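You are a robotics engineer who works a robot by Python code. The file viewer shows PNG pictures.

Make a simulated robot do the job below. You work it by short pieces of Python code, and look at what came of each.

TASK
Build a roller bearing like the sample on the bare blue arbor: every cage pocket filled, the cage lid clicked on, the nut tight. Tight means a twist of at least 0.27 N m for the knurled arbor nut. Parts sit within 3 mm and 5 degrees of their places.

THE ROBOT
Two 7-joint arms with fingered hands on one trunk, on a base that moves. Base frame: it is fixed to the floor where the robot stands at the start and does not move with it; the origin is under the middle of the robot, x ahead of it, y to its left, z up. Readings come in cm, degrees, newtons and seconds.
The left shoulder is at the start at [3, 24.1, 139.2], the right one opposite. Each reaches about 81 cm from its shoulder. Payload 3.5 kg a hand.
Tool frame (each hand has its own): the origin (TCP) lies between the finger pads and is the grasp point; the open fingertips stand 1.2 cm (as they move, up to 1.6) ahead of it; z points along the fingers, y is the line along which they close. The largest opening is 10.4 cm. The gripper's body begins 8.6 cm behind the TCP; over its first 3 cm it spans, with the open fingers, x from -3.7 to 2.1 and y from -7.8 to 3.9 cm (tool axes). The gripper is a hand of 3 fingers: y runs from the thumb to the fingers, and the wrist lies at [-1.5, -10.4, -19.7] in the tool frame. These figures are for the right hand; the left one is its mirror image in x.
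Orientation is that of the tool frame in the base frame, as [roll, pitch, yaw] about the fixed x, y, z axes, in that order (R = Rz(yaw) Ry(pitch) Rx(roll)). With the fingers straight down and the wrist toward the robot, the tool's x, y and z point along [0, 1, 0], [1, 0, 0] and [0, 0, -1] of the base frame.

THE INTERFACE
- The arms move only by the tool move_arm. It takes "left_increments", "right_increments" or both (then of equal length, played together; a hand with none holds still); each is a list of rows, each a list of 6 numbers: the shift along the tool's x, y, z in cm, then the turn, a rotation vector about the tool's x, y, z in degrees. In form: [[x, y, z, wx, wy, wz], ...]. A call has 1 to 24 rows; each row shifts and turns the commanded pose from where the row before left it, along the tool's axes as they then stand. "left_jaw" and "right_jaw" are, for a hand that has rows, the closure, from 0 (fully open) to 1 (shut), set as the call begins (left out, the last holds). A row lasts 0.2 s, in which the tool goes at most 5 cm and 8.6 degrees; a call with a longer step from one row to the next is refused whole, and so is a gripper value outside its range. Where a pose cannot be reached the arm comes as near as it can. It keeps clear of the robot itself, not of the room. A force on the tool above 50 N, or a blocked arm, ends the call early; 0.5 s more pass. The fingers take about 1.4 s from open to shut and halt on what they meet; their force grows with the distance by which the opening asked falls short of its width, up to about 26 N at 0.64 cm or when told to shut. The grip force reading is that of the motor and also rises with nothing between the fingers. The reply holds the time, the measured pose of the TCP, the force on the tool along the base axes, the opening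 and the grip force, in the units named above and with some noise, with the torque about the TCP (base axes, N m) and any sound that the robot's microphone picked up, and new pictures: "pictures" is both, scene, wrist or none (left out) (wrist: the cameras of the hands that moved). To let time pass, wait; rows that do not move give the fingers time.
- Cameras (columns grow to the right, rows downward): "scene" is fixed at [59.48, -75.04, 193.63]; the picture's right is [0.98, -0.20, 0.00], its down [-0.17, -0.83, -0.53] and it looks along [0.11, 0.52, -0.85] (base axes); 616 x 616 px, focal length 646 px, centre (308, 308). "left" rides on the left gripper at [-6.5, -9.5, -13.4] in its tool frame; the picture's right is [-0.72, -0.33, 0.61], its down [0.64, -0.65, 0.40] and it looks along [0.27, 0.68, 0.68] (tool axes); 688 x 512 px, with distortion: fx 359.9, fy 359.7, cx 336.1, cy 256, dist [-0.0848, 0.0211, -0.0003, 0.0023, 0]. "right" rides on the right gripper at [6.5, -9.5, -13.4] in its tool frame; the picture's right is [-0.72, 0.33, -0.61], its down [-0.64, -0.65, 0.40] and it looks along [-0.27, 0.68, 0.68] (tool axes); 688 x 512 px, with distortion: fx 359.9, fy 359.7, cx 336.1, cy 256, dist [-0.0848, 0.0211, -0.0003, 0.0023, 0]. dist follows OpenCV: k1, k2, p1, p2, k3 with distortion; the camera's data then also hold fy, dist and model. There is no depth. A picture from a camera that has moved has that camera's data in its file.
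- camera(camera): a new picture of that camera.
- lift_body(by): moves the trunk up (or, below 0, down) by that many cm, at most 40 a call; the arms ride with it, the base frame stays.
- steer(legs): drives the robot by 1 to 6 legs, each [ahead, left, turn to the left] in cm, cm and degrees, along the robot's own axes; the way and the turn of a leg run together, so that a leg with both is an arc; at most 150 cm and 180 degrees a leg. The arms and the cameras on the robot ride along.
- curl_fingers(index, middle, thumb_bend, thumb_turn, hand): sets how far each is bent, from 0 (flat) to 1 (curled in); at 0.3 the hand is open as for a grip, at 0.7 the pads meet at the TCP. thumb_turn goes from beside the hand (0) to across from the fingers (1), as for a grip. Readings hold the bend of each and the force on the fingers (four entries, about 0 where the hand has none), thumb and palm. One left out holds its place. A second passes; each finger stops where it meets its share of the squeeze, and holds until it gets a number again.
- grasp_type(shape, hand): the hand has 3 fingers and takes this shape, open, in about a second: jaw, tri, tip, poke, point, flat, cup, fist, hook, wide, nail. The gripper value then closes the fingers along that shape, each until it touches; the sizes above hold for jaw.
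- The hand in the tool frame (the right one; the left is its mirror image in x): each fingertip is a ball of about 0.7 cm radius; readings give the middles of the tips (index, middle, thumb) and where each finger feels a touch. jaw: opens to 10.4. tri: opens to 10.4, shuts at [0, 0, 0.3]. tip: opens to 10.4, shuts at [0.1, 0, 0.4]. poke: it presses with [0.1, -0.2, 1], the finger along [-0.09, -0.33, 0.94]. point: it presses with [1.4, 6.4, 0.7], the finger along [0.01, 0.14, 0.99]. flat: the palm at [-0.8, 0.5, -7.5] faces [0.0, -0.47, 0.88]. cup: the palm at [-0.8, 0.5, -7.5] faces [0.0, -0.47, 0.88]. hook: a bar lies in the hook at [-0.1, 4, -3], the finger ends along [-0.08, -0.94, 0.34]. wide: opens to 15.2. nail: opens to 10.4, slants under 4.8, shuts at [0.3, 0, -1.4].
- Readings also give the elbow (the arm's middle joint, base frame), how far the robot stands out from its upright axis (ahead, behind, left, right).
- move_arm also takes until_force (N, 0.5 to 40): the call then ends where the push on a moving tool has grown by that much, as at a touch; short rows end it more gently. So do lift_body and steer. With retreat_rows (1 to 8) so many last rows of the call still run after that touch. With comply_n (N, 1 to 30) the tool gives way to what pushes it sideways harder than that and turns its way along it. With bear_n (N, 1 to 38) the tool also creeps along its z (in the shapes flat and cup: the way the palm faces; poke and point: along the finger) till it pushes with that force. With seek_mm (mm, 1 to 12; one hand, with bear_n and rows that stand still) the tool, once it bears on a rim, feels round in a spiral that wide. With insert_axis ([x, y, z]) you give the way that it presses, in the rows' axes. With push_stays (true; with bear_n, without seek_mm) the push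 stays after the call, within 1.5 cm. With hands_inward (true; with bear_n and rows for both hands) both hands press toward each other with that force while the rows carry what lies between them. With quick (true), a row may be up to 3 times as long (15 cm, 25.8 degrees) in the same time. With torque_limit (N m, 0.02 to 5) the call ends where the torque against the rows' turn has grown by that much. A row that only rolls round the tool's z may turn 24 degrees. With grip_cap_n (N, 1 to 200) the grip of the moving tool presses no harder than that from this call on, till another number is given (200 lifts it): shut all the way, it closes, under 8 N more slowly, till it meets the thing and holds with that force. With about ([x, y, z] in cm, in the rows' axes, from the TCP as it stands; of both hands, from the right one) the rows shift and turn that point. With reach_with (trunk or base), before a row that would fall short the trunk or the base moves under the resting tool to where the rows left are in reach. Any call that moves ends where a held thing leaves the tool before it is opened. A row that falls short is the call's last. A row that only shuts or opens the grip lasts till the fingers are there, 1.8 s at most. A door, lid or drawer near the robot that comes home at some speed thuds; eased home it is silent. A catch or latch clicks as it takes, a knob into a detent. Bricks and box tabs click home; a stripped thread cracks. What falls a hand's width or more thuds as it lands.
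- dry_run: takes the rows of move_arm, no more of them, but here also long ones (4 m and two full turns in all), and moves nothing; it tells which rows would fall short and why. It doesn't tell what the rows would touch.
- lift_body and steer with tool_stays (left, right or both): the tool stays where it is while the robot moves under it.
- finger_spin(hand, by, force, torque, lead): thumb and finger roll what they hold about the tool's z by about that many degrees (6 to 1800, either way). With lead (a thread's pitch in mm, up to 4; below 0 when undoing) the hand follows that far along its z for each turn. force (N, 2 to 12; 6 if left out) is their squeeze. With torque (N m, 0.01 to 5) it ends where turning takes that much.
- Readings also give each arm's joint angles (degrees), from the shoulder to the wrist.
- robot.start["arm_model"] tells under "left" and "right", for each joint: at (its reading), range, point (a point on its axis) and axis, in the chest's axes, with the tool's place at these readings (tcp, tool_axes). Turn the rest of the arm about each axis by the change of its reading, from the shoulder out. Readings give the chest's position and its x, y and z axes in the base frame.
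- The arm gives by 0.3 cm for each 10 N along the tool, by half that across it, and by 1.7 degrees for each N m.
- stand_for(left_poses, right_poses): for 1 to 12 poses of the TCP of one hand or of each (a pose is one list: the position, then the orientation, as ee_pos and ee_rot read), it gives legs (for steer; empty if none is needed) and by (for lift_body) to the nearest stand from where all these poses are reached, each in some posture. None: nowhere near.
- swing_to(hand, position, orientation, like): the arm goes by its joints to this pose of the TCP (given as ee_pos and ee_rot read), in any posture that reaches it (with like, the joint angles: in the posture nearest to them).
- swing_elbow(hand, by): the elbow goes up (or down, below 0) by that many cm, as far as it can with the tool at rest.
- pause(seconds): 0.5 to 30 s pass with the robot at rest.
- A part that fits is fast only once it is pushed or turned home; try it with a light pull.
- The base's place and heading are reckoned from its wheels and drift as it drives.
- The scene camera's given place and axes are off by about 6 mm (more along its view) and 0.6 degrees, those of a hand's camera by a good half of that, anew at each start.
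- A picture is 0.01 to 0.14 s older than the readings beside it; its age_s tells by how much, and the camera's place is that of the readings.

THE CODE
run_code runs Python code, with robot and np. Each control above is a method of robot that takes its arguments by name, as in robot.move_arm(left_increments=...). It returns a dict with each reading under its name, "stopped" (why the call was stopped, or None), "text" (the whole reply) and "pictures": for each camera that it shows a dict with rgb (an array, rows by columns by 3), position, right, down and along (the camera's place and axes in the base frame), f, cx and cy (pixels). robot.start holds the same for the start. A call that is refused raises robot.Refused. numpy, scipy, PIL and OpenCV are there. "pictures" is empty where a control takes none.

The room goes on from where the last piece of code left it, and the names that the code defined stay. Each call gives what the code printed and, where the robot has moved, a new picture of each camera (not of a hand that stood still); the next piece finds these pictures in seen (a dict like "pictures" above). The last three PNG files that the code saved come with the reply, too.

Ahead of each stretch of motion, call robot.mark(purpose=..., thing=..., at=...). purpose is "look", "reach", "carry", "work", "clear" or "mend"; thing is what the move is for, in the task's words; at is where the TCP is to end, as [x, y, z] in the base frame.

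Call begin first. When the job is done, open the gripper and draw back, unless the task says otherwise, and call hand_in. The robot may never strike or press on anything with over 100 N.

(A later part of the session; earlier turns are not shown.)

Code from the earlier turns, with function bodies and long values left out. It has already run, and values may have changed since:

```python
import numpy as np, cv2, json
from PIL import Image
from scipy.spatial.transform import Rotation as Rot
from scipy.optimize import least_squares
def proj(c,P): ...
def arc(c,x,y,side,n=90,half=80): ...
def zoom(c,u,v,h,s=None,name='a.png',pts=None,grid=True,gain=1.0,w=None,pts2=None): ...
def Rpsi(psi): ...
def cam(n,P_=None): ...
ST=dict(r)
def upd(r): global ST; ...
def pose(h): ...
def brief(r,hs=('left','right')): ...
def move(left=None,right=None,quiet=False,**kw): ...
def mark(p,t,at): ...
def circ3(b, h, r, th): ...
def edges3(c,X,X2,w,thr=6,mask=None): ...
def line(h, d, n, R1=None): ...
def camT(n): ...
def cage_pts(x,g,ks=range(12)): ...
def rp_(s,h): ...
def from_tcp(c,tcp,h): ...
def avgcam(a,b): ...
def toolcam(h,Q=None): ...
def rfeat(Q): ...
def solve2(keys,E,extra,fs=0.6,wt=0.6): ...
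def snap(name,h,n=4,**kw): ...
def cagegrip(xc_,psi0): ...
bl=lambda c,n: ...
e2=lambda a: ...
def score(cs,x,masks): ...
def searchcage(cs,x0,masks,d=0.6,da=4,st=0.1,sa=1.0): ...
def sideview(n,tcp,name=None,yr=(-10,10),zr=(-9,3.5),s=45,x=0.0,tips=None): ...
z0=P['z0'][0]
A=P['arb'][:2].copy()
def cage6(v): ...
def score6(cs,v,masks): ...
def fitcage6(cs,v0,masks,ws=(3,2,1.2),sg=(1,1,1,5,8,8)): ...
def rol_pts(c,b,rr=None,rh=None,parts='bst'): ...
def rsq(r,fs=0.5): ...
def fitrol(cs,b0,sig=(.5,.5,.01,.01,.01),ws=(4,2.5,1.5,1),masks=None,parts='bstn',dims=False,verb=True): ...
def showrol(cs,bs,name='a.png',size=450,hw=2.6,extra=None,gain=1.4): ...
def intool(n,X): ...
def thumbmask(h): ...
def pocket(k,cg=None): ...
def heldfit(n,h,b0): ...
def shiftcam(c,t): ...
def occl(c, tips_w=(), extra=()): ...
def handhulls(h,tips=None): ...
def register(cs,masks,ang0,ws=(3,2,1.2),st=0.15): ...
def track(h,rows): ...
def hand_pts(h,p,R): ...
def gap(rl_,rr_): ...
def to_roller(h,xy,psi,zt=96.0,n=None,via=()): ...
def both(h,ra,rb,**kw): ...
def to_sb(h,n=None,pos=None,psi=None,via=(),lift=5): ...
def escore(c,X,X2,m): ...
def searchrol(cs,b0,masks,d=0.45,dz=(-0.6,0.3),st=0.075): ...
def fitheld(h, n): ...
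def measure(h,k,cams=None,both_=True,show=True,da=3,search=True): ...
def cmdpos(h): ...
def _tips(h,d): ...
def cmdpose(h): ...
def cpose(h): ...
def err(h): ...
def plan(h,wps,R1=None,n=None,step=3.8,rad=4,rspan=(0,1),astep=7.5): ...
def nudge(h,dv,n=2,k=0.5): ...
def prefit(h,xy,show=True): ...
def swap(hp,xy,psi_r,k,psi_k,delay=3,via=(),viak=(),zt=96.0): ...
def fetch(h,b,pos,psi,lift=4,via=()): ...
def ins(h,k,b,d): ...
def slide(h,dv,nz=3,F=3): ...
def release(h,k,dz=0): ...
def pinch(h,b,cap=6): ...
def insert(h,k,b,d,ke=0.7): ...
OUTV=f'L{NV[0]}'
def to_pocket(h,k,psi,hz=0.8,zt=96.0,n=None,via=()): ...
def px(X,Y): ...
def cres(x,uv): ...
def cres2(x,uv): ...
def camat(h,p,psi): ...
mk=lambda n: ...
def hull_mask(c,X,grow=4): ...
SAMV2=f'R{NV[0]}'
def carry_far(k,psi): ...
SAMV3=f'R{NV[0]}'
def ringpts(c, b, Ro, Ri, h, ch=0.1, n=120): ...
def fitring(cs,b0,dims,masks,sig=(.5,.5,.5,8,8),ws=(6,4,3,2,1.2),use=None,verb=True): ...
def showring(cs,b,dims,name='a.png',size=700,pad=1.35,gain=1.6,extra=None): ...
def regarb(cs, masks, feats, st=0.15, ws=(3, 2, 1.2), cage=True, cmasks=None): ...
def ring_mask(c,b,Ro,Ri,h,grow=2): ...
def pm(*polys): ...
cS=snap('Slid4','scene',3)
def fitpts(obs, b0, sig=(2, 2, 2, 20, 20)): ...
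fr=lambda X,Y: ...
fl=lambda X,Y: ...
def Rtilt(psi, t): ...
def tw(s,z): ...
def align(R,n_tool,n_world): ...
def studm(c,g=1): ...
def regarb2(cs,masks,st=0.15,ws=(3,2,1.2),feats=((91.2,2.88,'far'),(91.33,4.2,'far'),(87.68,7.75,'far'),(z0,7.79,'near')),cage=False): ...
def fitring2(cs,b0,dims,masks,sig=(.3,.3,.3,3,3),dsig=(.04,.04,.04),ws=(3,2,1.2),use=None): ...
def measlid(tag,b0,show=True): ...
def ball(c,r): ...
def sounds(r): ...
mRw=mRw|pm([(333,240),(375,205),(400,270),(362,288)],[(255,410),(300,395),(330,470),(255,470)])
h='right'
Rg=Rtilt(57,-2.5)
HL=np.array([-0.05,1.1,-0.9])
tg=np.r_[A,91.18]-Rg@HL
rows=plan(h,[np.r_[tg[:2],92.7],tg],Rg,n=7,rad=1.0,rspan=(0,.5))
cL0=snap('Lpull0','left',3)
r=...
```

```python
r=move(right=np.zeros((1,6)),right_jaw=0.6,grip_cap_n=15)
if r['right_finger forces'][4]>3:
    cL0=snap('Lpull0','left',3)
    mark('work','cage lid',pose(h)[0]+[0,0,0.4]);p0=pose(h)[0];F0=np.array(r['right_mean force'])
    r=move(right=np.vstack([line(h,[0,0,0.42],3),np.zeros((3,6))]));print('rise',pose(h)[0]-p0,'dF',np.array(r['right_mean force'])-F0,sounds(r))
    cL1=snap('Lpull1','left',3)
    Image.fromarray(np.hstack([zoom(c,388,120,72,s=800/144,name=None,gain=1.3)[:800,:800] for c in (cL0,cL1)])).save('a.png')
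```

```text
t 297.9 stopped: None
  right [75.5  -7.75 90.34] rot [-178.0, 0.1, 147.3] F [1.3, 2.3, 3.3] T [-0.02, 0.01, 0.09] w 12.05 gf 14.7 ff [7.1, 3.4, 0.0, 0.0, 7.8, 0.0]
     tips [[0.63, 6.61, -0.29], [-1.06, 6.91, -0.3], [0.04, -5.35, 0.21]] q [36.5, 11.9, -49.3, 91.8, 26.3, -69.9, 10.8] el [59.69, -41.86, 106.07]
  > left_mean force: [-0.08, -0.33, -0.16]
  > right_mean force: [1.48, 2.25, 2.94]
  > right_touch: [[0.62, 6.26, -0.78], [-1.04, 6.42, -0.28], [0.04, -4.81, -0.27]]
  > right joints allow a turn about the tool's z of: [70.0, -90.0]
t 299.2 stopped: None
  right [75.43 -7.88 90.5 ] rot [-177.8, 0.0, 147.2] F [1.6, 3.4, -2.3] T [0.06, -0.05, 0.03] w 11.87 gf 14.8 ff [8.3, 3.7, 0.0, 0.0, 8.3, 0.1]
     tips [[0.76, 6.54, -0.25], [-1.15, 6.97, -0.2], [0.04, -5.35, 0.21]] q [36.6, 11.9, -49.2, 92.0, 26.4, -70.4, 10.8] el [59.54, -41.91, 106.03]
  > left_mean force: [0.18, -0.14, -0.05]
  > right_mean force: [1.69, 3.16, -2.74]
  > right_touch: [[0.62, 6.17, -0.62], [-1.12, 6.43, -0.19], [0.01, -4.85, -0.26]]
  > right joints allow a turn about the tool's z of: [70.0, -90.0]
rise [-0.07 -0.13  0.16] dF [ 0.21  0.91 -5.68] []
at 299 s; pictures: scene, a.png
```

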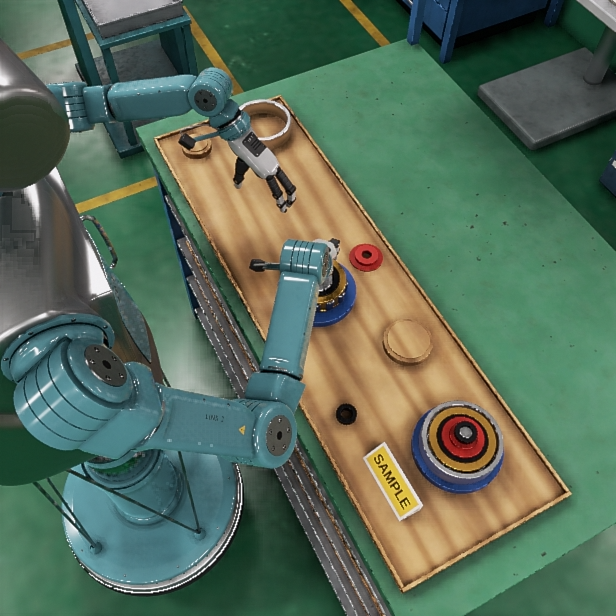

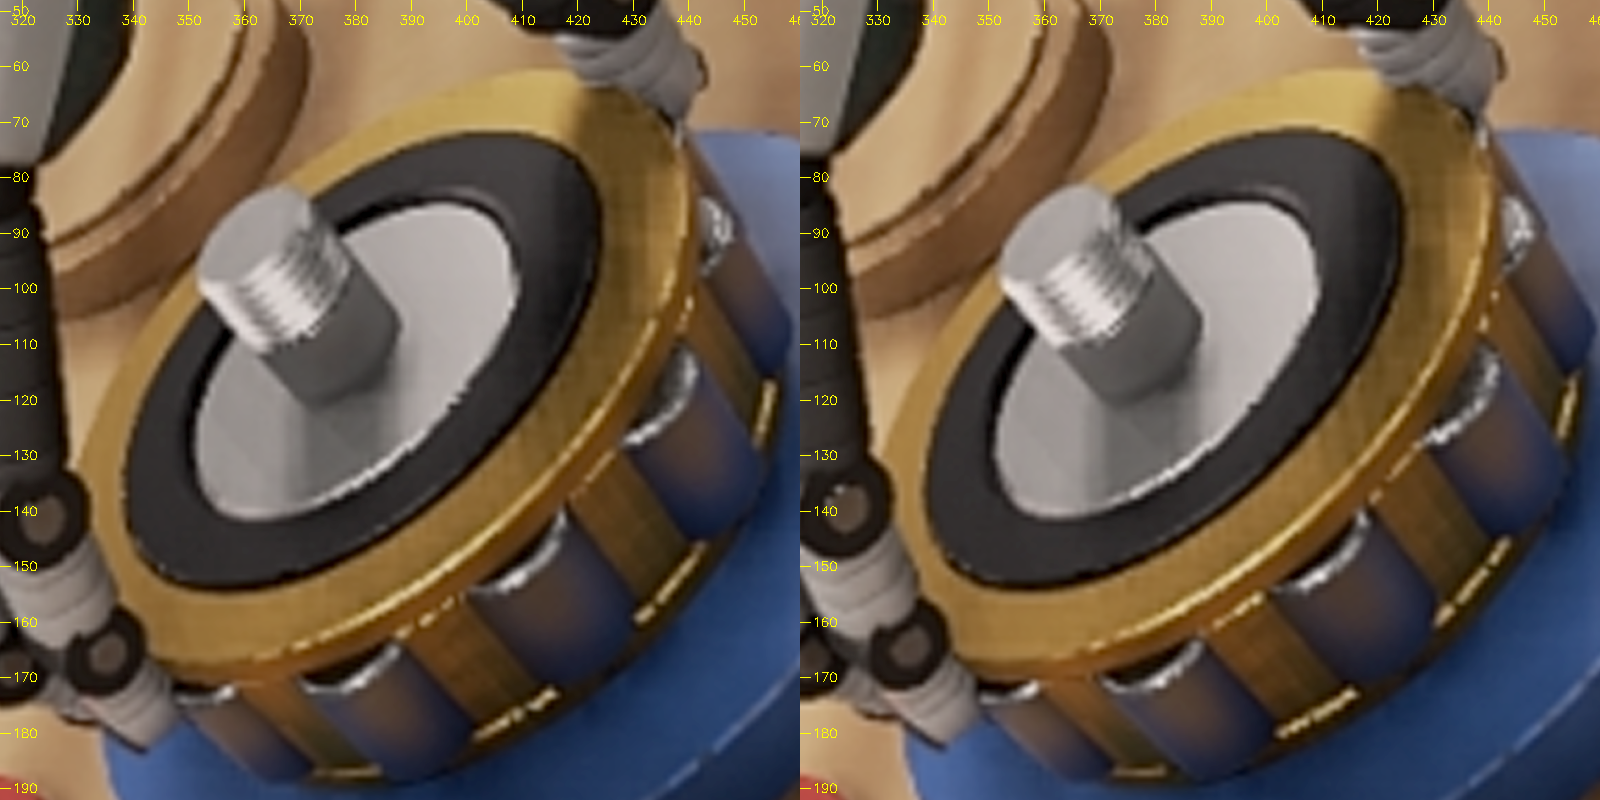

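```python
p0=pose(h)[0]
r=move(right=np.vstack([line(h,np.r_[0.08*e2(57),0.33],3),np.zeros((3,6))]));print('rise',pose(h)[0]-p0,sounds(r))
cL1=snap('Lpull2','left',3)
Image.fromarray(np.hstack([zoom(c,388,120,72,s=800/144,name=None,gain=1.3)[:800,:800] for c in (cL0,cL1)])).save('a.png')
```

```text
t 300.5 stopped: None
  right [75.41 -7.84 90.63] rot [-177.6, 0.1, 147.2] F [1.7, 5.1, -6.1] T [0.02, -0.01, 0.08] w 11.76 gf 15.1 ff [9.2, 3.9, 0.1, 0.0, 8.1, 0.0]
     tips [[0.58, 6.67, -0.21], [-1.15, 6.97, -0.2], [0.0, -5.29, 0.2]] q [36.7, 11.9, -49.2, 92.2, 26.6, -70.8, 10.9] el [59.67, -42.23, 106.03]
  > left_mean force: [0.02, -0.48, 0.05]
  > right_mean force: [2.04, 4.82, -5.37]
  > right_touch: [[0.67, 6.18, -0.52], [-1.12, 6.42, -0.11], [0.04, -4.78, -0.07]]
  > right joints allow a turn about the tool's z of: [70.0, -90.0]
rise [-0.02  0.04  0.13] []
at 301 s; pictures: scene, a.png
```

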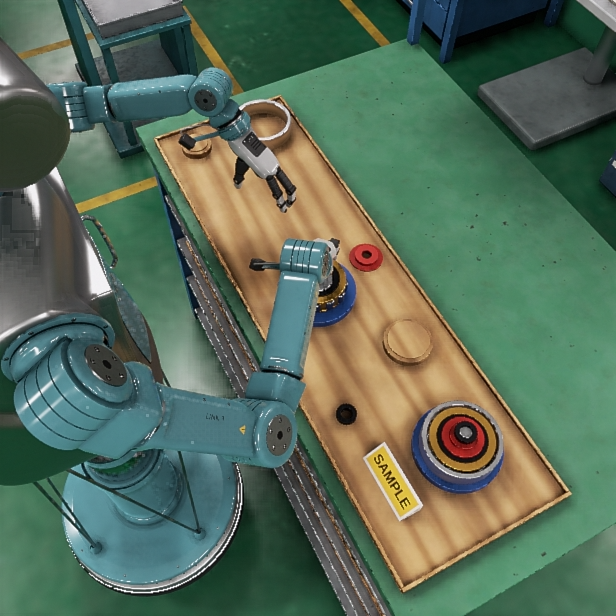

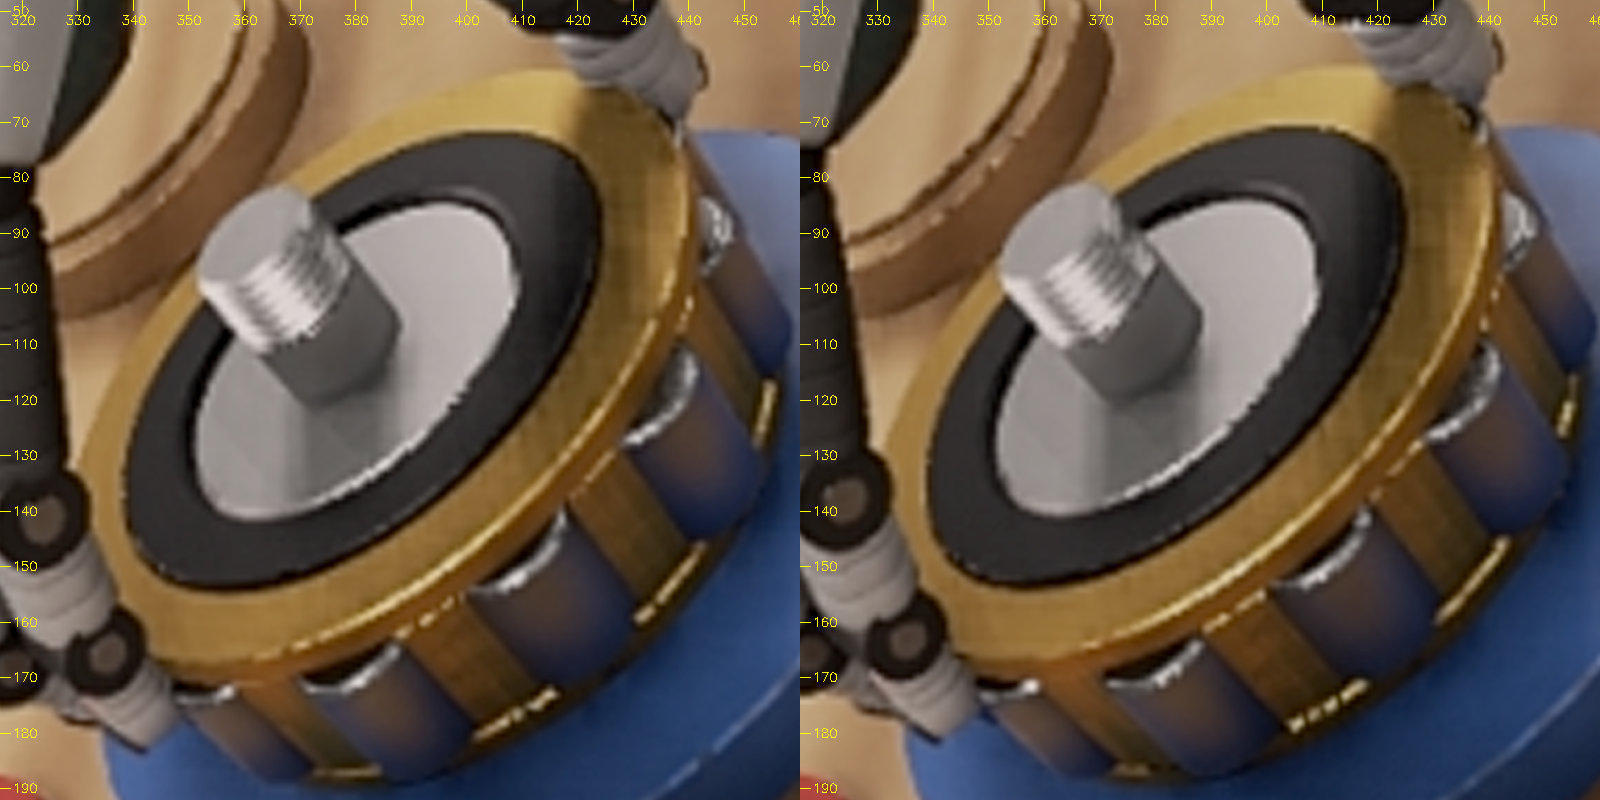

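```python
OUT=np.array([72.39,40.01]);HO=3.54;RW=6.38;ZO=z0+HO-0.62+0.37
def pinchpose(h,c,az,z):
    R=Rpsi(az+180);off=np.array([0.17 if h=='left' else -0.17,RW,0]);return np.r_[c,z]-R@off,R
def onerow(pR0,pR1):
    (p0,R0),(p1,R1)=pR0,pR1;return np.r_[R0.T@(p1-p0),np.degrees(Rot.from_matrix(R0.T@R1).as_rotvec())]
def tryseq(h,poses):
    cur=cpose(h);rows=[]
    for q in poses: rows.append(onerow(cur,q));cur=q
    return robot.dry_run(**{h+'_increments':np.array(rows).tolist()})['text'].split('\n')[0][:330]
STG=np.array([69.5,12.0])
for az0 in (150,160,170): print('L start',az0,tryseq('left',[pinchpose('left',OUT,az0,94),pinchpose('left',OUT,az0,ZO)]))
for az in (95,105,115):
    print('L',az,tryseq('left',[pinchpose('left',STG,az,ZO),pinchpose('left',STG,az,98.5),pinchpose('left',A,az,98.5),pinchpose('left',A,az,92.3)]))
    print('R',az,tryseq('right',[pinchpose('right',A,az+180,98),pinchpose('right',STG,az+180,96),pinchpose('right',STG,az+180,ZO),pinchpose('right',STG,az+180,98.5),pinchpose('right',A,az+180,98.5),pinchpose('right',A,az+180,92.3)]))
c=cam(OUTV);bo=np.r_[OUT,z0+HO,0,0];DO=(6.8,5.96,3.5,0.25)
showring([c,cam('Rlid16'),cam('R6a'),cS],bo,DO,size=450,pad=1.3,gain=1.1)
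```

```text
L start 150 left hand would fall short: row 1, 2 (row 1: the arm is stretched; short by 0.7 cm and 0.0 degrees; the last pose is in reach with the trunk moved by -15.0 cm; with reach_with the robot looks for a place from which the rows are in reach)
L start 160 every row is in reach
L start 170 every row is in reach
L 95 every row is in reach
R 95 every row is in reach
L 105 every row is in reach
R 105 every row is in reach
L 115 every row is in reach
R 115 every row is in reach
at 301 s; pictures: scene, a.png
```

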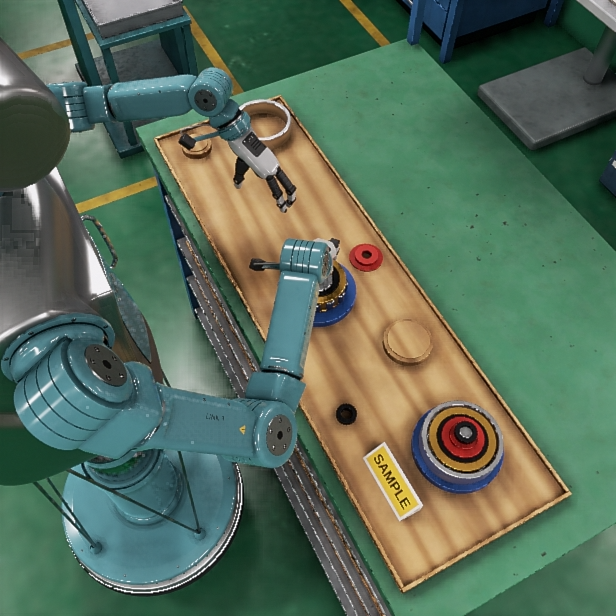

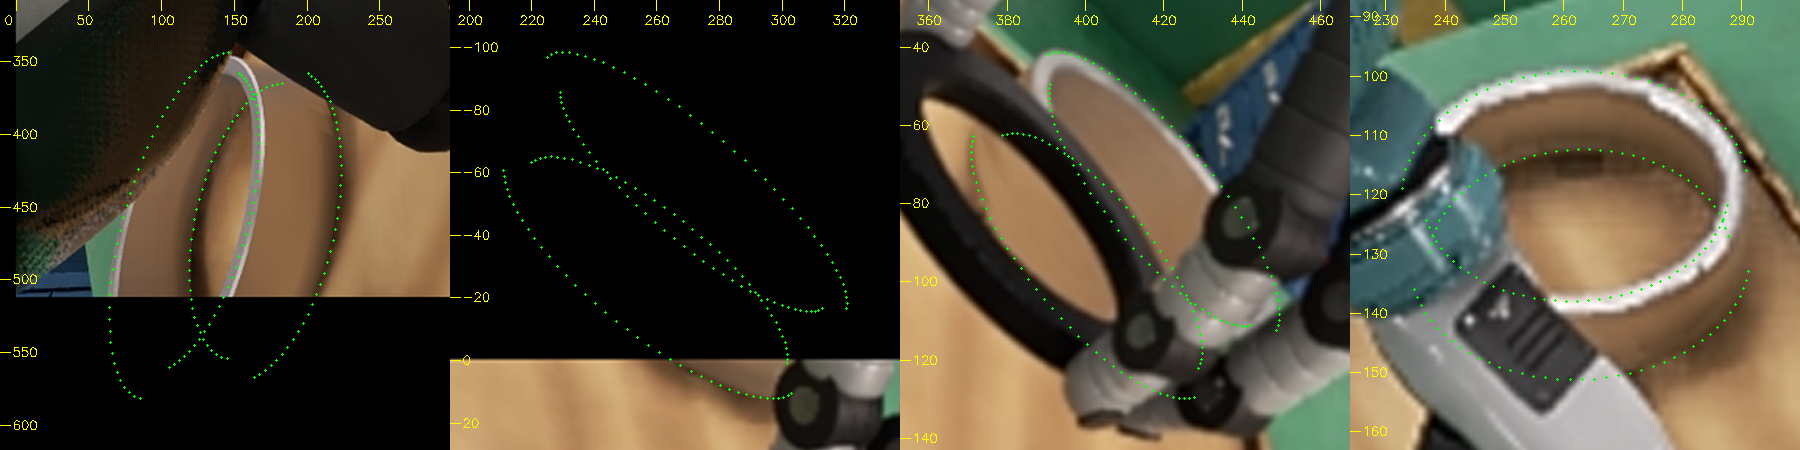

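```python
mark('clear','cage lid',pose('right')[0])
r=move(right=np.vstack([line('right',[0,0,-0.3],1),np.zeros((3,6))]),right_jaw=0.08,quiet=True);print(r['right_fingertips'],r['right_finger forces'])
assert max(r['right_finger forces'])<0.6
tl,Rl=pinchpose('left',OUT,160,ZO);p,R=pose('left')
rl=plan('left',[np.r_[tl[:2],95.0],tl],Rl,rad=3,step=4.2,rspan=(.1,.8))
p,R=pose('right');tr=np.array([75.5,-5.5,97.0])
rr=plan('right',[p+[0,0,5.5],tr],112,rad=2,n=len(rl),rspan=(.25,1));print(len(rl),np.abs(rr[:,3:]).max())
mark('reach','outer ring',tl)
r=both('left',rl,rr,left_jaw=0.68,grip_cap_n=200)
cL=snap('Lout1','left',3);cR=snap('Rout1','right',3)
showring([cL,cR],bo,DO,size=800,pad=1.2,gain=1.1)
```

```text
[[0.62, 7.7, -0.97], [-1.09, 7.84, -0.89], [0.02, -7.57, -0.76]] [0.0, 0.0, 0.1, 0.1, 0.1, 0.0]
11 8.32732874130824
gap 11.8 rows 11 11
t 304.6 stopped: None
  left [66.32 41.8  89.08] rot [179.9, 0.0, 69.8] F [0.9, -0.1, -0.6] T [0.0, 0.02, 0.04] w 3.32 gf 0.1 ff [0.0, 0.0, 0.0, 0.0, 0.0, 0.1]
     tips [[-0.63, 2.36, 0.44], [1.07, 2.34, 0.39], [0.02, -2.43, 0.26]] q [49.1, 42.5, -22.1, 32.0, 82.1, -65.5, -74.5] el [38.65, 27.12, 115.91]
  right [75.69 -5.53 96.97] rot [-180.0, 0.0, -157.9] F [-0.3, 0.5, 0.2] T [0.02, -0.04, -0.02] w 14.05 gf 0.1 ff [0.0, 0.1, 0.0, 0.0, 0.0, 0.0]
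     tips [[0.62, 7.76, -0.97], [-1.08, 7.74, -0.81], [-0.02, -7.82, -0.94]] q [55.4, 8.0, -49.8, 70.9, 70.9, -78.8, -51.3] el [65.86, -37.58, 112.93]
  > left joints allow a turn about the tool's z of: [0.0, -150.0]
  > right joints allow a turn about the tool's z of: [140.0, -40.0]
at 305 s; pictures: scene, right, left, a.png
```

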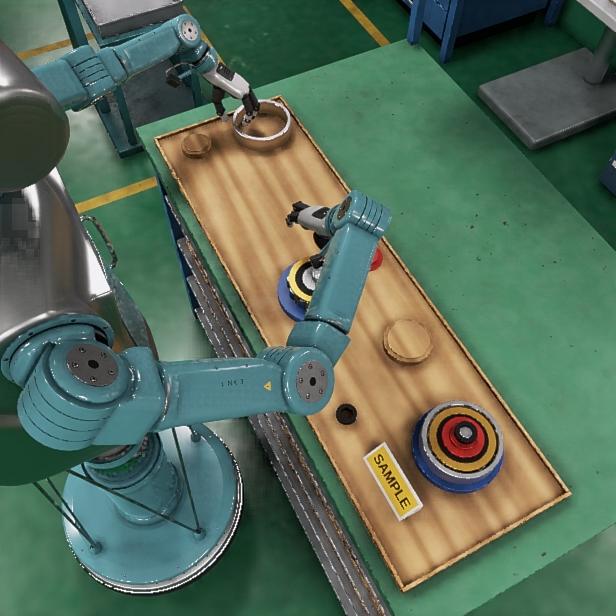

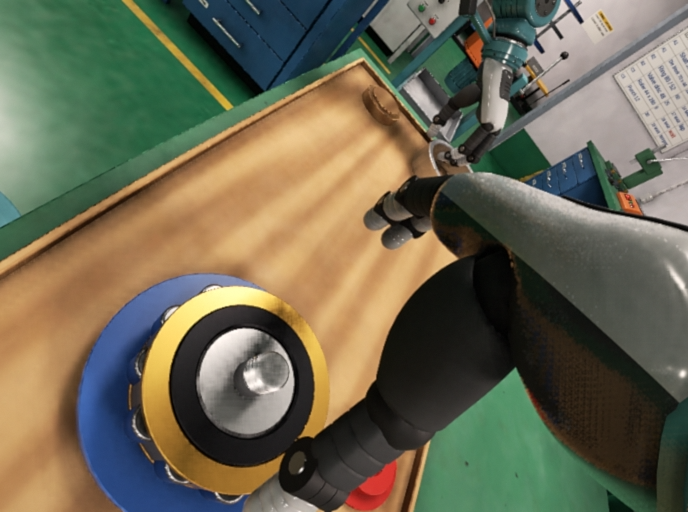

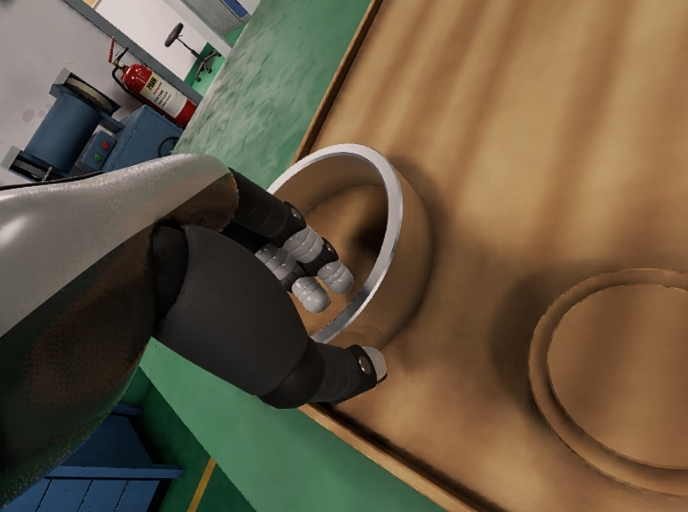

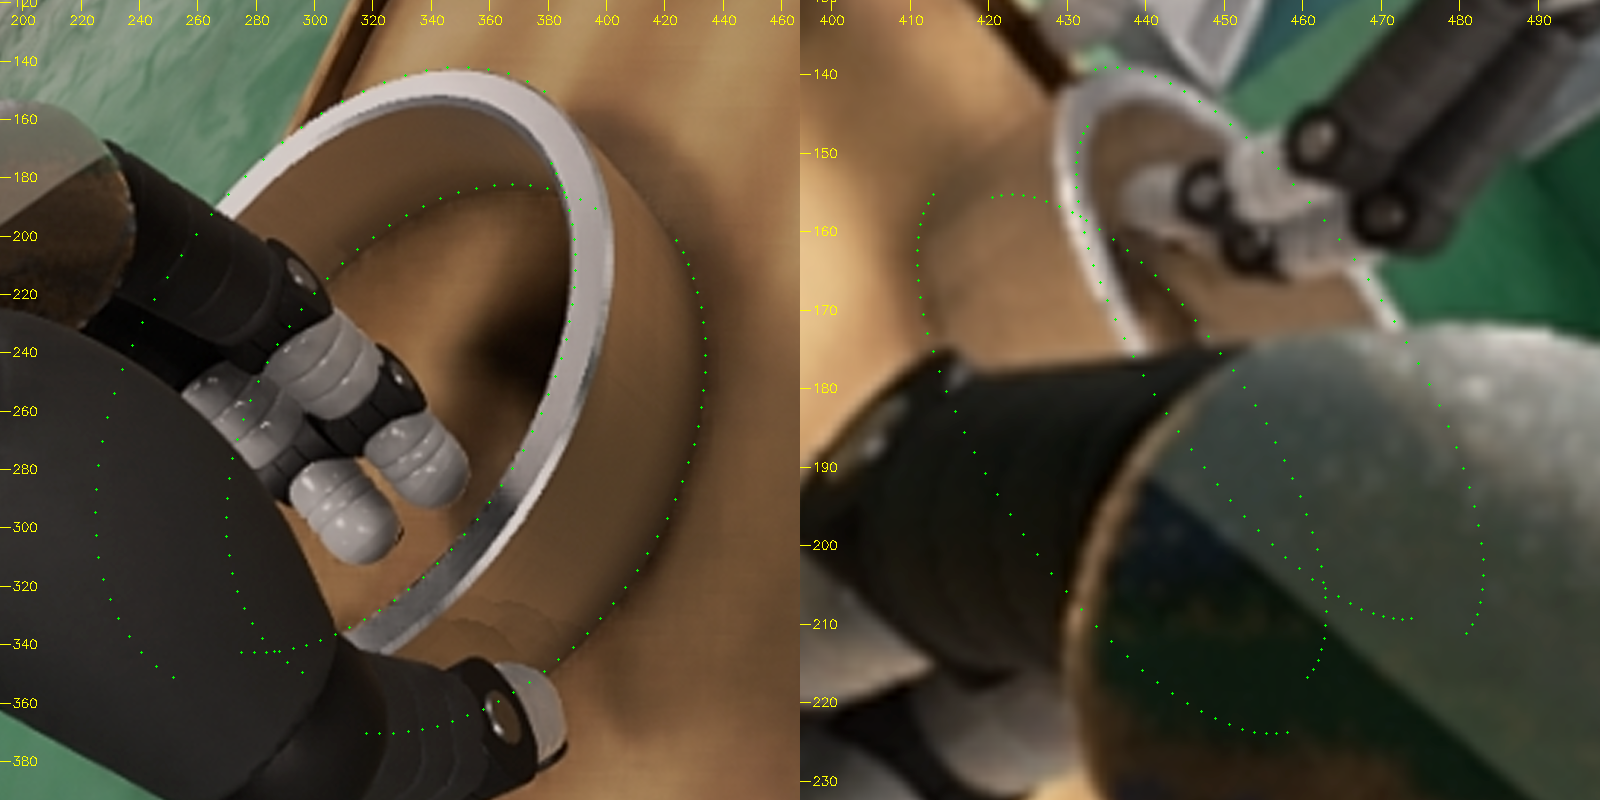

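```python
mark('reach','outer ring',pose('left')[0])
r=move(left=np.zeros((1,6)),left_jaw=1.0,grip_cap_n=20)
r=upd(robot.grasp_type(shape='jaw',hand='right'));brief(r,('left','right'))
cL=snap('Lout2','left',3)
MLo=pm([(0,150),(235,150),(300,205),(358,265),(358,320),(385,345),(385,385),(310,420),(0,512)])
def fitout(cs,b0,masks,sig=(.4,.4,.05,.3,.3),ws=(4,3,2,1.2),verb=True):
    b0=np.array(b0,float);b=b0.copy()
    for w in ws:
        E=[]
        for c,m in zip(cs,masks):
            for hh,r_,sd in OF:
                th=arc(c,b[0],b[1],sd,n=120);ok,q,n=edges3(c,circ3(b,hh,r_,th),circ3(b,hh,r_,th+1e-3),w,mask=m,thr=10)
                if ok.sum()>2: E.append((c,hh,r_,th[ok],q[ok],n[ok]))
        def F(b): return np.r_[rsq(np.concatenate([np.sum((proj(c,circ3(b,hh,r_,th))-q)*n,1) for c,hh,r_,th,q,n in E])),(b-b0)/np.array(sig)]
        f=least_squares(F,b,x_scale=sig,max_nfev=30);b=f.x
    if verb: print('outer',b,'n',len(f.fun)-5,'med',np.median(np.abs(f.fun[:-5])).round(2))
    return b
OF=[(-0.03,6.76,'far'),(-0.07,6.79,'near'),(-0.12,6.0,'near'),(-0.16,5.97,'far')]
def showout(cs,b,name='a.png',size=800,extra=None,pad=1.2,gain=1.2):
    ims=[]
    for c in cs:
        Q=np.vstack([proj(c,circ3(b,hh,r_,arc(c,b[0],b[1],sd,n=100))) for hh,r_,sd in OF+[(-3.5,6.78,'near')]]);m=(Q.max(0)+Q.min(0))/2;hh=(Q.max(0)-Q.min(0)).max()/2*pad
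        ims.append(zoom(c,m[0],m[1],hh,s=size/(2*hh),name=None,pts=Q,gain=gain,pts2=None if extra is None else proj(c,extra))[:size,:size])
    Image.fromarray(np.hstack(ims)).save(name)
bo=fitout([cL],np.r_[OUT,z0+HO,0,0],[MLo]);p,R=pose('left');HO_L=R.T@(bo[:3]-p);print('in tool',HO_L)
showout([cL],bo)
```

```text
t 306.5 stopped: None
  left [66.37 41.82 89.06] rot [180.0, -0.1, 69.8] F [1.1, -1.2, -0.2] T [-0.01, -0.06, 0.03] w 0.33 gf 17.1 ff [9.5, 4.6, 0.1, 0.0, 13.8, 0.1]
     tips [[-0.65, 0.74, 0.38], [1.08, 0.66, 0.35], [0.01, -1.21, 0.32]] q [49.2, 42.4, -22.1, 31.9, 82.0, -65.4, -74.5] el [38.7, 26.94, 115.99]
  > left_mean force: [0.25, -0.12, 0.2]
  > left_touch: [[-0.67, 0.26, 0.39], [1.14, 0.12, 0.4], [-0.01, -0.54, 0.31]]
  > right_mean force: [0.08, -0.01, 0.13]
  > left joints allow a turn about the tool's z of: [0.0, -150.0]
t 307.4 stopped: None
  left [66.33 41.78 89.04] rot [179.9, -0.1, 69.8] F [0.6, -1.1, -0.4] T [0.0, -0.03, -0.03] w 0.24 gf 16.7 ff [10.4, 6.5, 0.0, 0.0, 16.7, 0.0]
     tips [[-0.28, 0.63, 0.46], [1.08, 0.66, 0.35], [0.01, -1.02, 0.31]] q [49.1, 42.5, -22.1, 32.0, 82.1, -65.5, -74.5] el [38.89, 26.93, 115.98]
  right [75.72 -5.56 96.95] rot [-180.0, 0.0, -158.0] F [0.5, -0.9, 0.3] T [0.0, -0.02, 0.0] w 10.43 gf 0.1 ff [0.1, 0.0, 0.1, 0.1, 0.0, 0.0]
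     tips [[0.57, 5.87, 0.22], [-1.05, 5.98, 0.43], [0.18, -5.99, 0.07]] q [55.3, 8.1, -49.8, 71.0, 70.8, -78.8, -51.2] el [65.48, -37.69, 112.76]
  > left_touch: [[-0.42, 0.23, 0.41], [1.23, 0.2, 0.44], [0.01, -0.63, 0.35]]
outer [72.404 40.055 89.36   0.067 -0.197] n 96 med 0.33
in tool [ 0.479  6.297 -0.308]
at 307 s; pictures: scene, right, left, a.png
```

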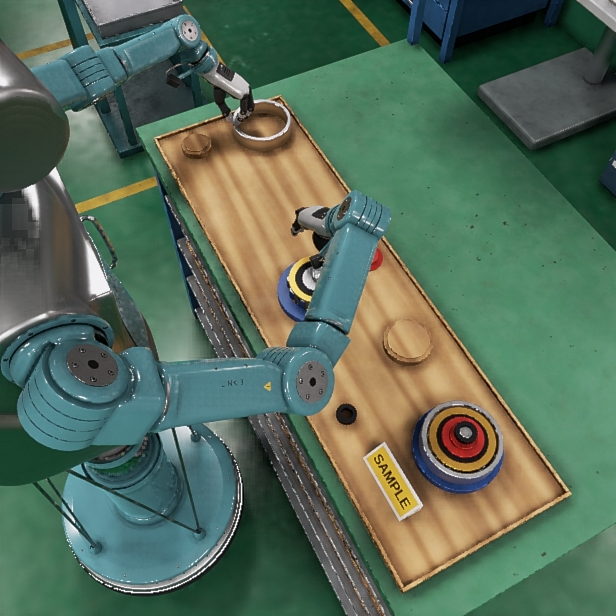

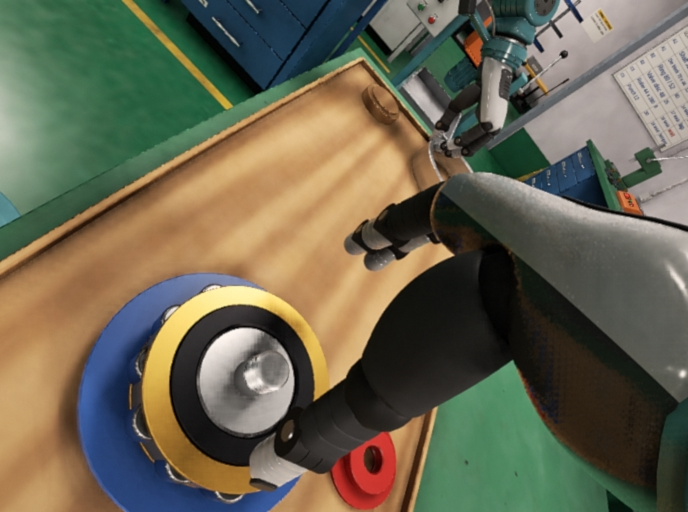

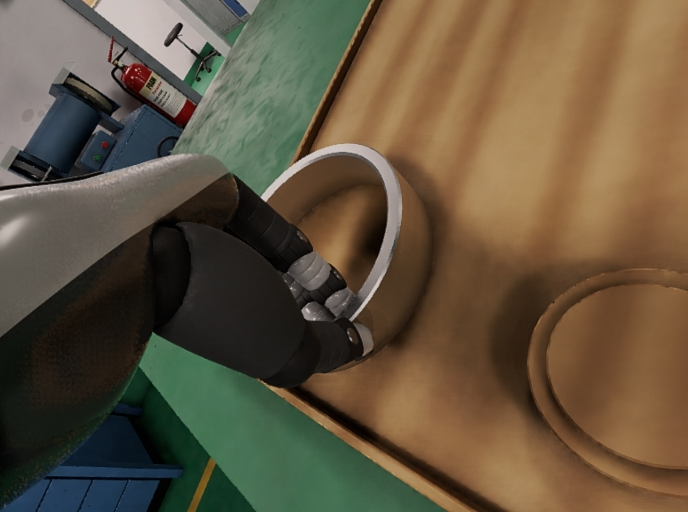

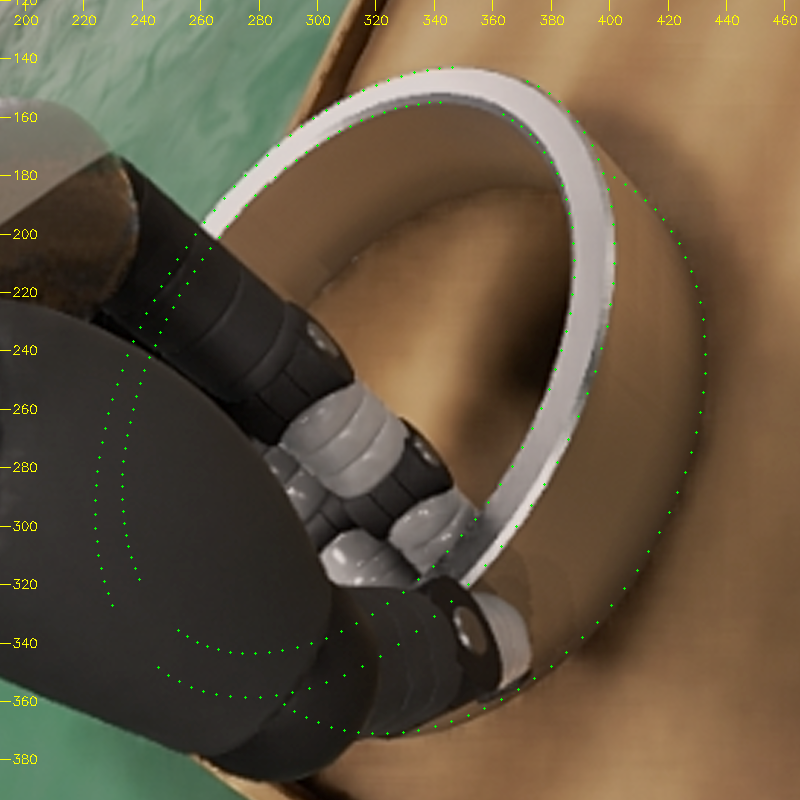

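```python
Rl=Rpsi(-65);tl=np.r_[STG,0]-Rl@HO_L*[1,1,0];tl[2]=ZO+0.15
rows=plan('left',[tl],Rl,n=18,rspan=(.05,.9))
print(np.linalg.norm(rows[:,:3],axis=1).max(),robot.dry_run(left_increments=rows.tolist())['text'][:40],gap(rows,np.zeros_like(rows)).min())
mark('carry','outer ring',tl)
r=move(left=rows)
cL=snap('Lout3','left',3);cR=snap('Rout3','right',3);cS=snap('Sout3','scene',2)
p,R=pose('left');b0=np.r_[(p+R@HO_L)[:2],z0+HO,0,0]
showout([cL,cR],b0)
```

```text
1.5508742707999388 every row is in reach
left fingertips at 14.6
t 311.6 stopped: None
  left [66.58 17.52 89.14] rot [-179.9, -0.2, 25.3] F [0.8, 2.3, -2.1] T [-0.02, 0.03, 0.11] w 0.1 gf 20.0 ff [10.9, 6.0, 0.1, 0.1, 18.7, 0.0]
     tips [[-0.81, 0.47, 0.35], [1.02, 0.69, 0.47], [0.48, -1.29, 0.24]] q [34.9, 39.8, -32.1, 77.7, 82.2, -76.5, -70.9] el [35.76, 24.47, 110.93]
  > left_touch: [[-0.8, 0.14, 0.3], [1.16, 0.22, 0.43], [0.26, -0.66, 0.39]]
  > left joints allow a turn about the tool's z of: [120.0, -280.0]
at 315 s; pictures: scene, right, left, a.png
```

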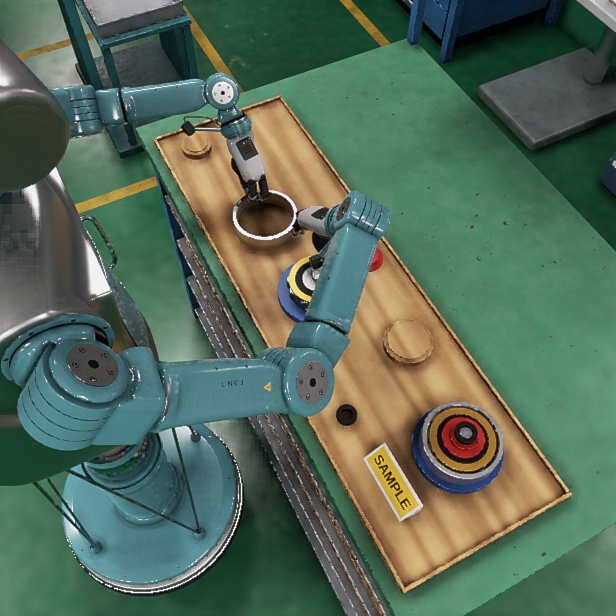

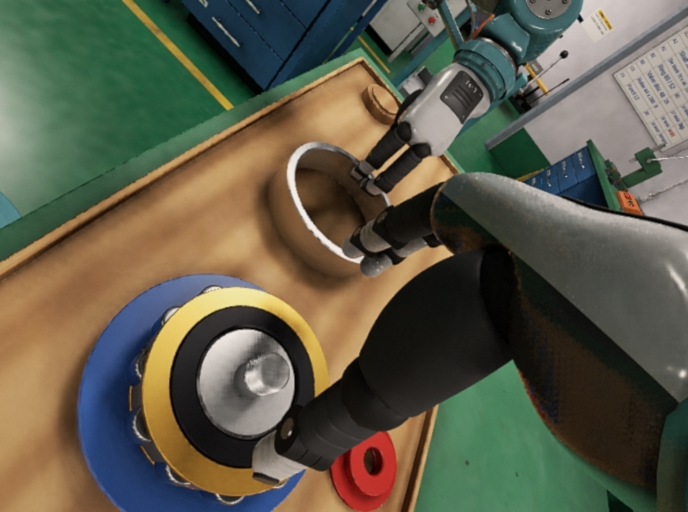

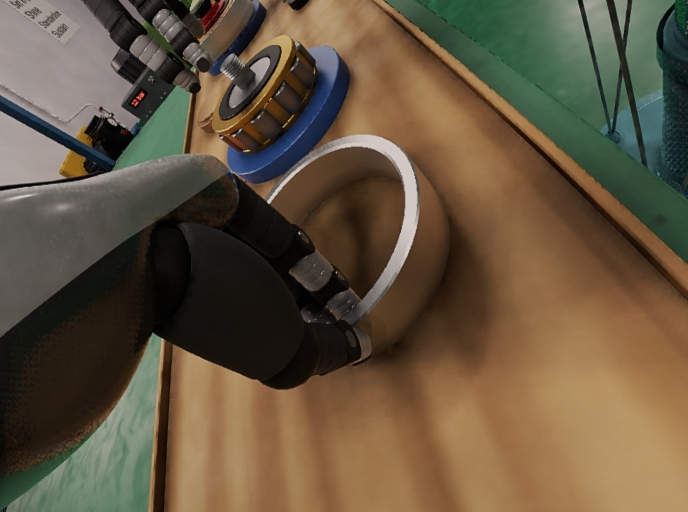

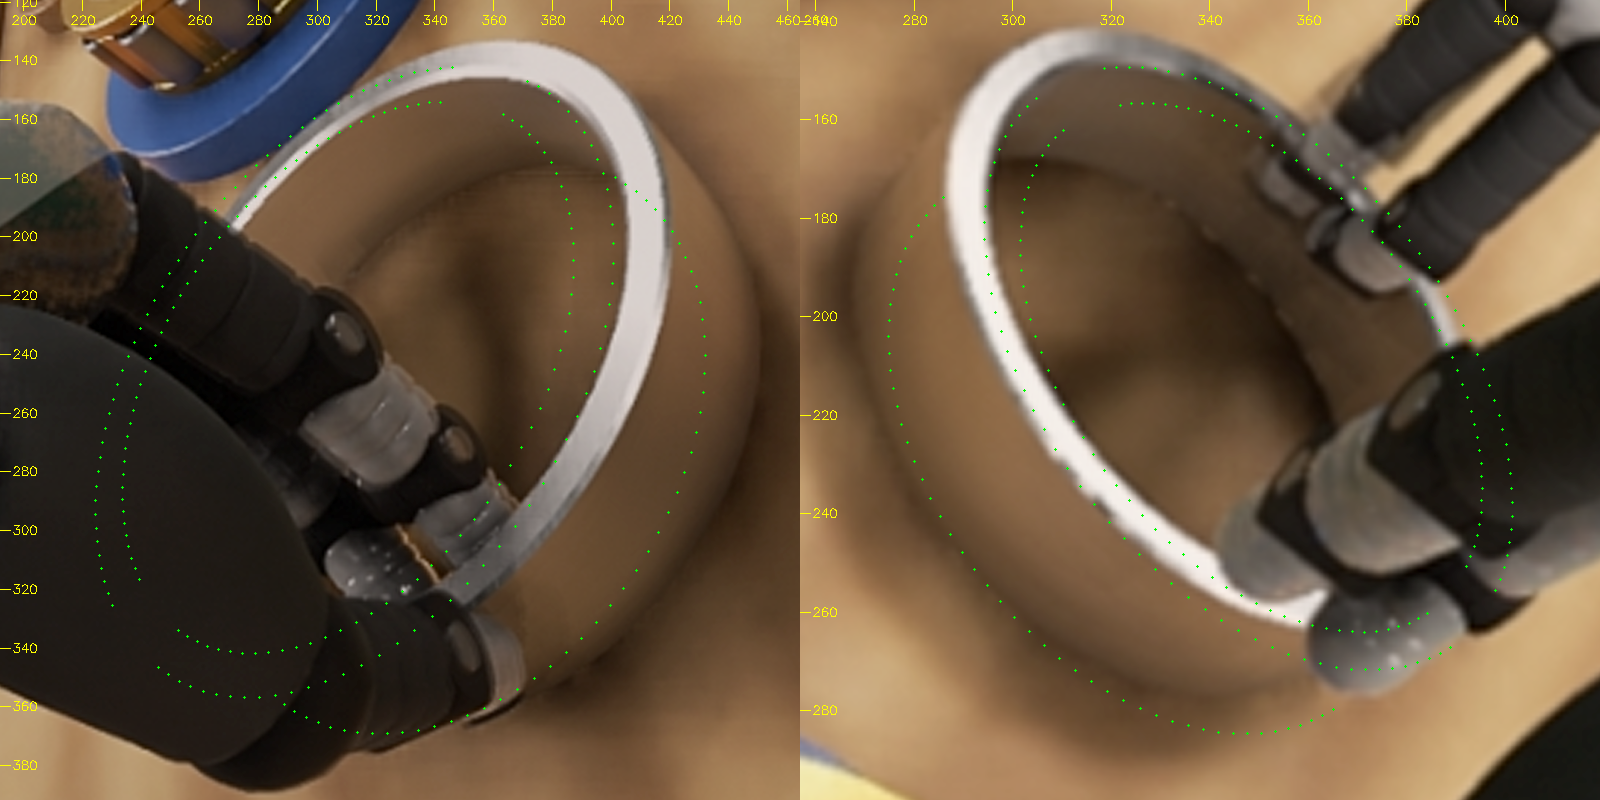

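```python
mRj=pm([(688,150),(430,165),(385,205),(342,245),(362,280),(395,270),(385,300),(362,335),(335,372),(285,425),(250,440),(250,495),(330,480),(400,430),(688,512)])
mlh=hull_mask(cR,np.vstack([ball(p+R@[0,0.7,0.4],1.8),ball(p+R@[0,2,-6],3.0),ball(p+R@[0,-3,-5],2.0)]),1)
best=None
for dx in (-0.8,-1.2,-1.6):
    b=fitout([cL,cR],b0+np.r_[dx*R[:2,0],0,0,0],[MLo,mRj|mlh],sig=(.6,.6,.15,1,1),ws=(6,4,3,2,1.2))
    if dx==-1.2: bo=b
print('in tool',R.T@(bo[:3]-p),'pinch azimuth',np.degrees(np.arctan2(*(p[:2]-bo[:2])[::-1])),err('left'))
showout([cL,cR],bo)
```

```text
outer [68.698 11.947 89.326 -0.131 -0.202] n 218 med 0.28
outer [68.698 11.947 89.326 -0.124 -0.211] n 219 med 0.27
outer [68.698 11.947 89.327 -0.119 -0.214] n 218 med 0.27
in tool [-0.467  5.943 -0.198] pinch azimuth 110.80397687708839 [ 0.117  0.015 -0.072]
at 319 s; pictures: scene, a.png
```

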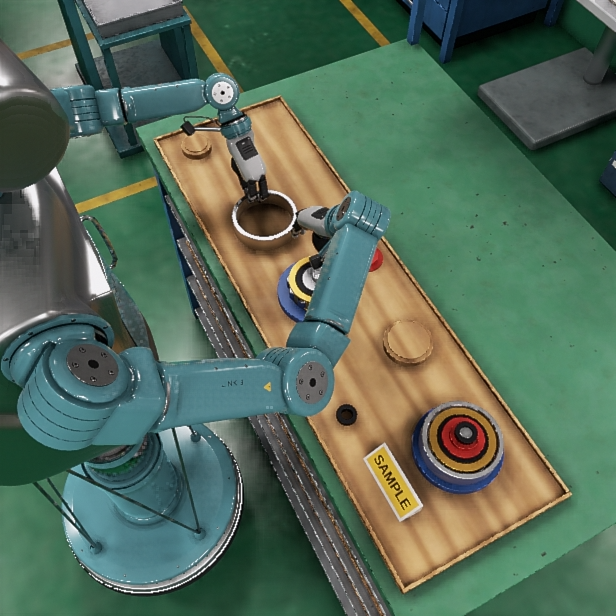

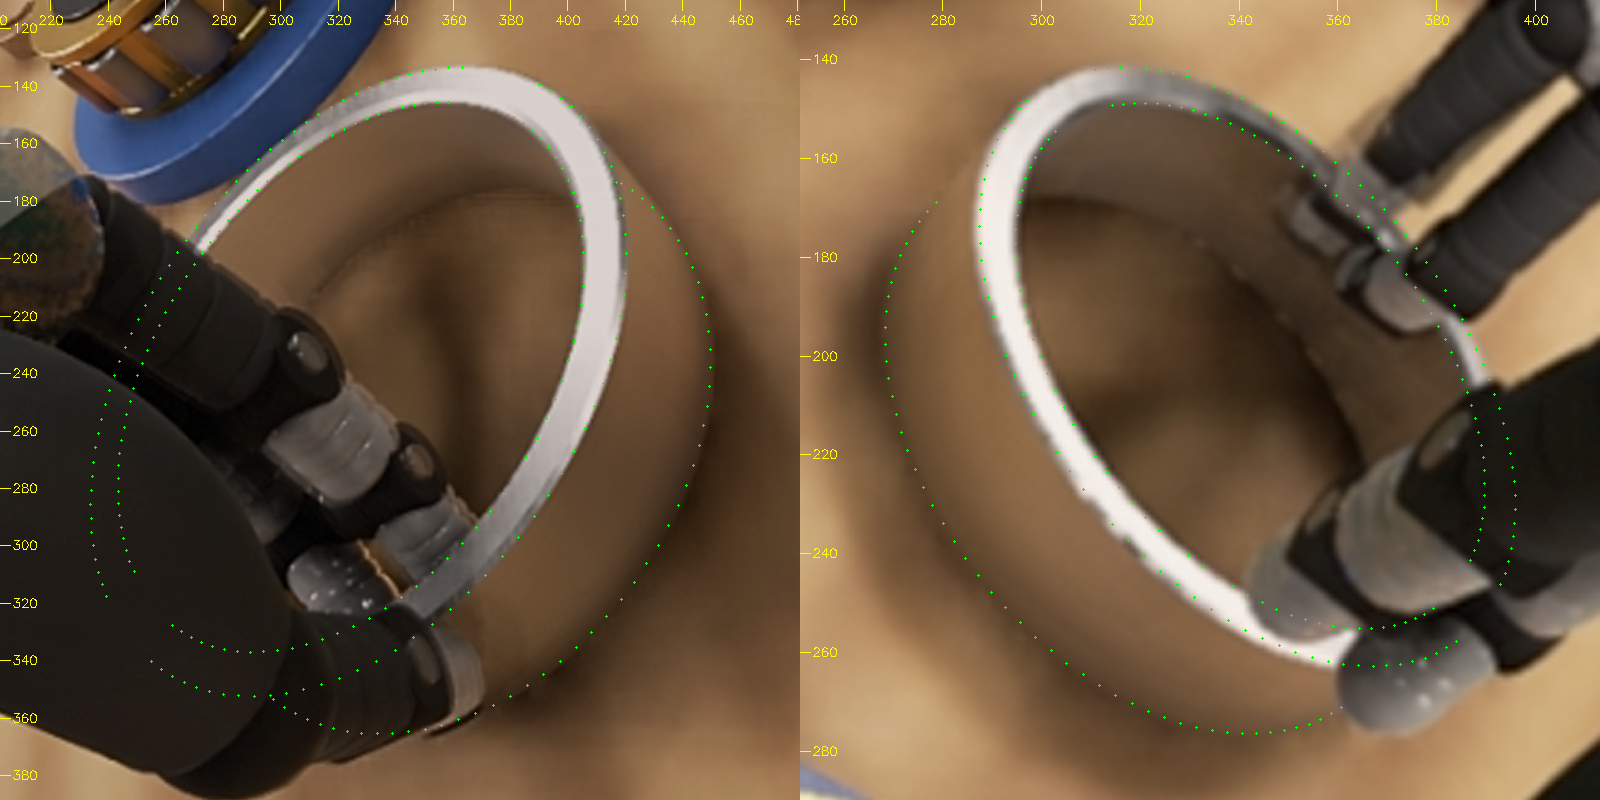

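```python
C=bo[:2].copy();pc,Rc=cpose('left')
mark('reach','outer ring',pinchpose('right',C,289.5,ZO)[0])
r=move(left=plan('left',[pc+np.r_[-0.2*Rc[:2,1],-0.03]],Rpsi(-72),n=2),quiet=True);print(r['left_fingertips'],r['left_ft_force'],r['left_ft_torque'])
tr,Rr_=pinchpose('right',C,289.5,ZO)
rr=plan('right',[np.r_[tr[:2],96.0],tr],Rr_,rad=3,step=2.8)
print(len(rr),gap(np.zeros_like(rr),rr),robot.dry_run(right_increments=rr.tolist())['text'][:200])
r=move(right=rr,right_jaw=0.68)
cL=snap('Lout4','left',3);cR=snap('Rout4','right',3)
def handmask(c,h,g=1):
    p,R=pose(h);t=p+np.array(ST[h+'_fingertips'])@R.T;up=-R[:,2];y=R[:,1];m=np.zeros((512,688),bool)
    for q,dy in ((t[0],1),(t[1],1),(t[2],-1)): m|=hull_mask(c,np.vstack([ball(q,0.8),ball(q+2*up+dy*1.2*y,1.1),ball(q+5*up+dy*2.2*y,1.4)]),g)
    return m
MRo=pm([(688,150),(430,165),(375,215),(325,275),(328,315),(300,355),(282,375),(290,410),(380,430),(688,512)])
bo=fitout([cL,cR],bo,[MLo|handmask(cL,'right'),MRo|handmask(cR,'left')],sig=(.4,.4,.15,1,1))
for h in ('left','right'): p,R=pose(h);print(h,'in tool',R.T@(bo[:3]-p),err(h))
showout([cL,cR],bo)
```

```text
[[-0.59, 0.57, 0.47], [1.08, 0.77, 0.35], [-0.08, -1.11, 0.27]] [1.0, -2.3, -2.4] [-0.07, 0.01, -0.05]
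9 [14.1 12.3  9.6  7.   4.3  2.5  2.   1.7  1.6] every row is in reach
right fingertips at the last pose, as now bent (base frame): [[68.1, 11.2, 88.8], [69.7, 11.8, 88.7], [72.6, 0.3, 88.9]]
t 325.0 stopped: None
  right [70.64  5.82 89.03] rot [180.0, 0.0, -160.5] F [0.2, 0.1, -0.6] T [0.01, 0.01, 0.0] w 3.23 gf 0.1 ff [0.0, 0.0, 0.0, 0.0, 0.0, 0.1]
     tips [[0.57, 2.28, 0.45], [-1.07, 2.39, 0.32], [-0.04, -2.41, 0.33]] q [64.0, -10.7, -79.6, 39.6, 89.6, -51.9, -54.7] el [63.46, -27.54, 116.36]
  > left_touch: [[-0.67, 0.13, 0.4], [1.17, 0.2, 0.37], [0.03, -0.68, 0.36]]
  > right joints allow a turn about the tool's z of: [110.0, -10.0]
outer [68.541 11.97  89.478 -0.005 -0.549] n 169 med 0.33
left in tool [ 0.103  6.158 -0.216] [0.232 0.058 0.032]
right in tool [-0.074  6.498 -0.448] [-0.014 -0.068 -0.028]
at 325 s; pictures: scene, right, left, a.png
```

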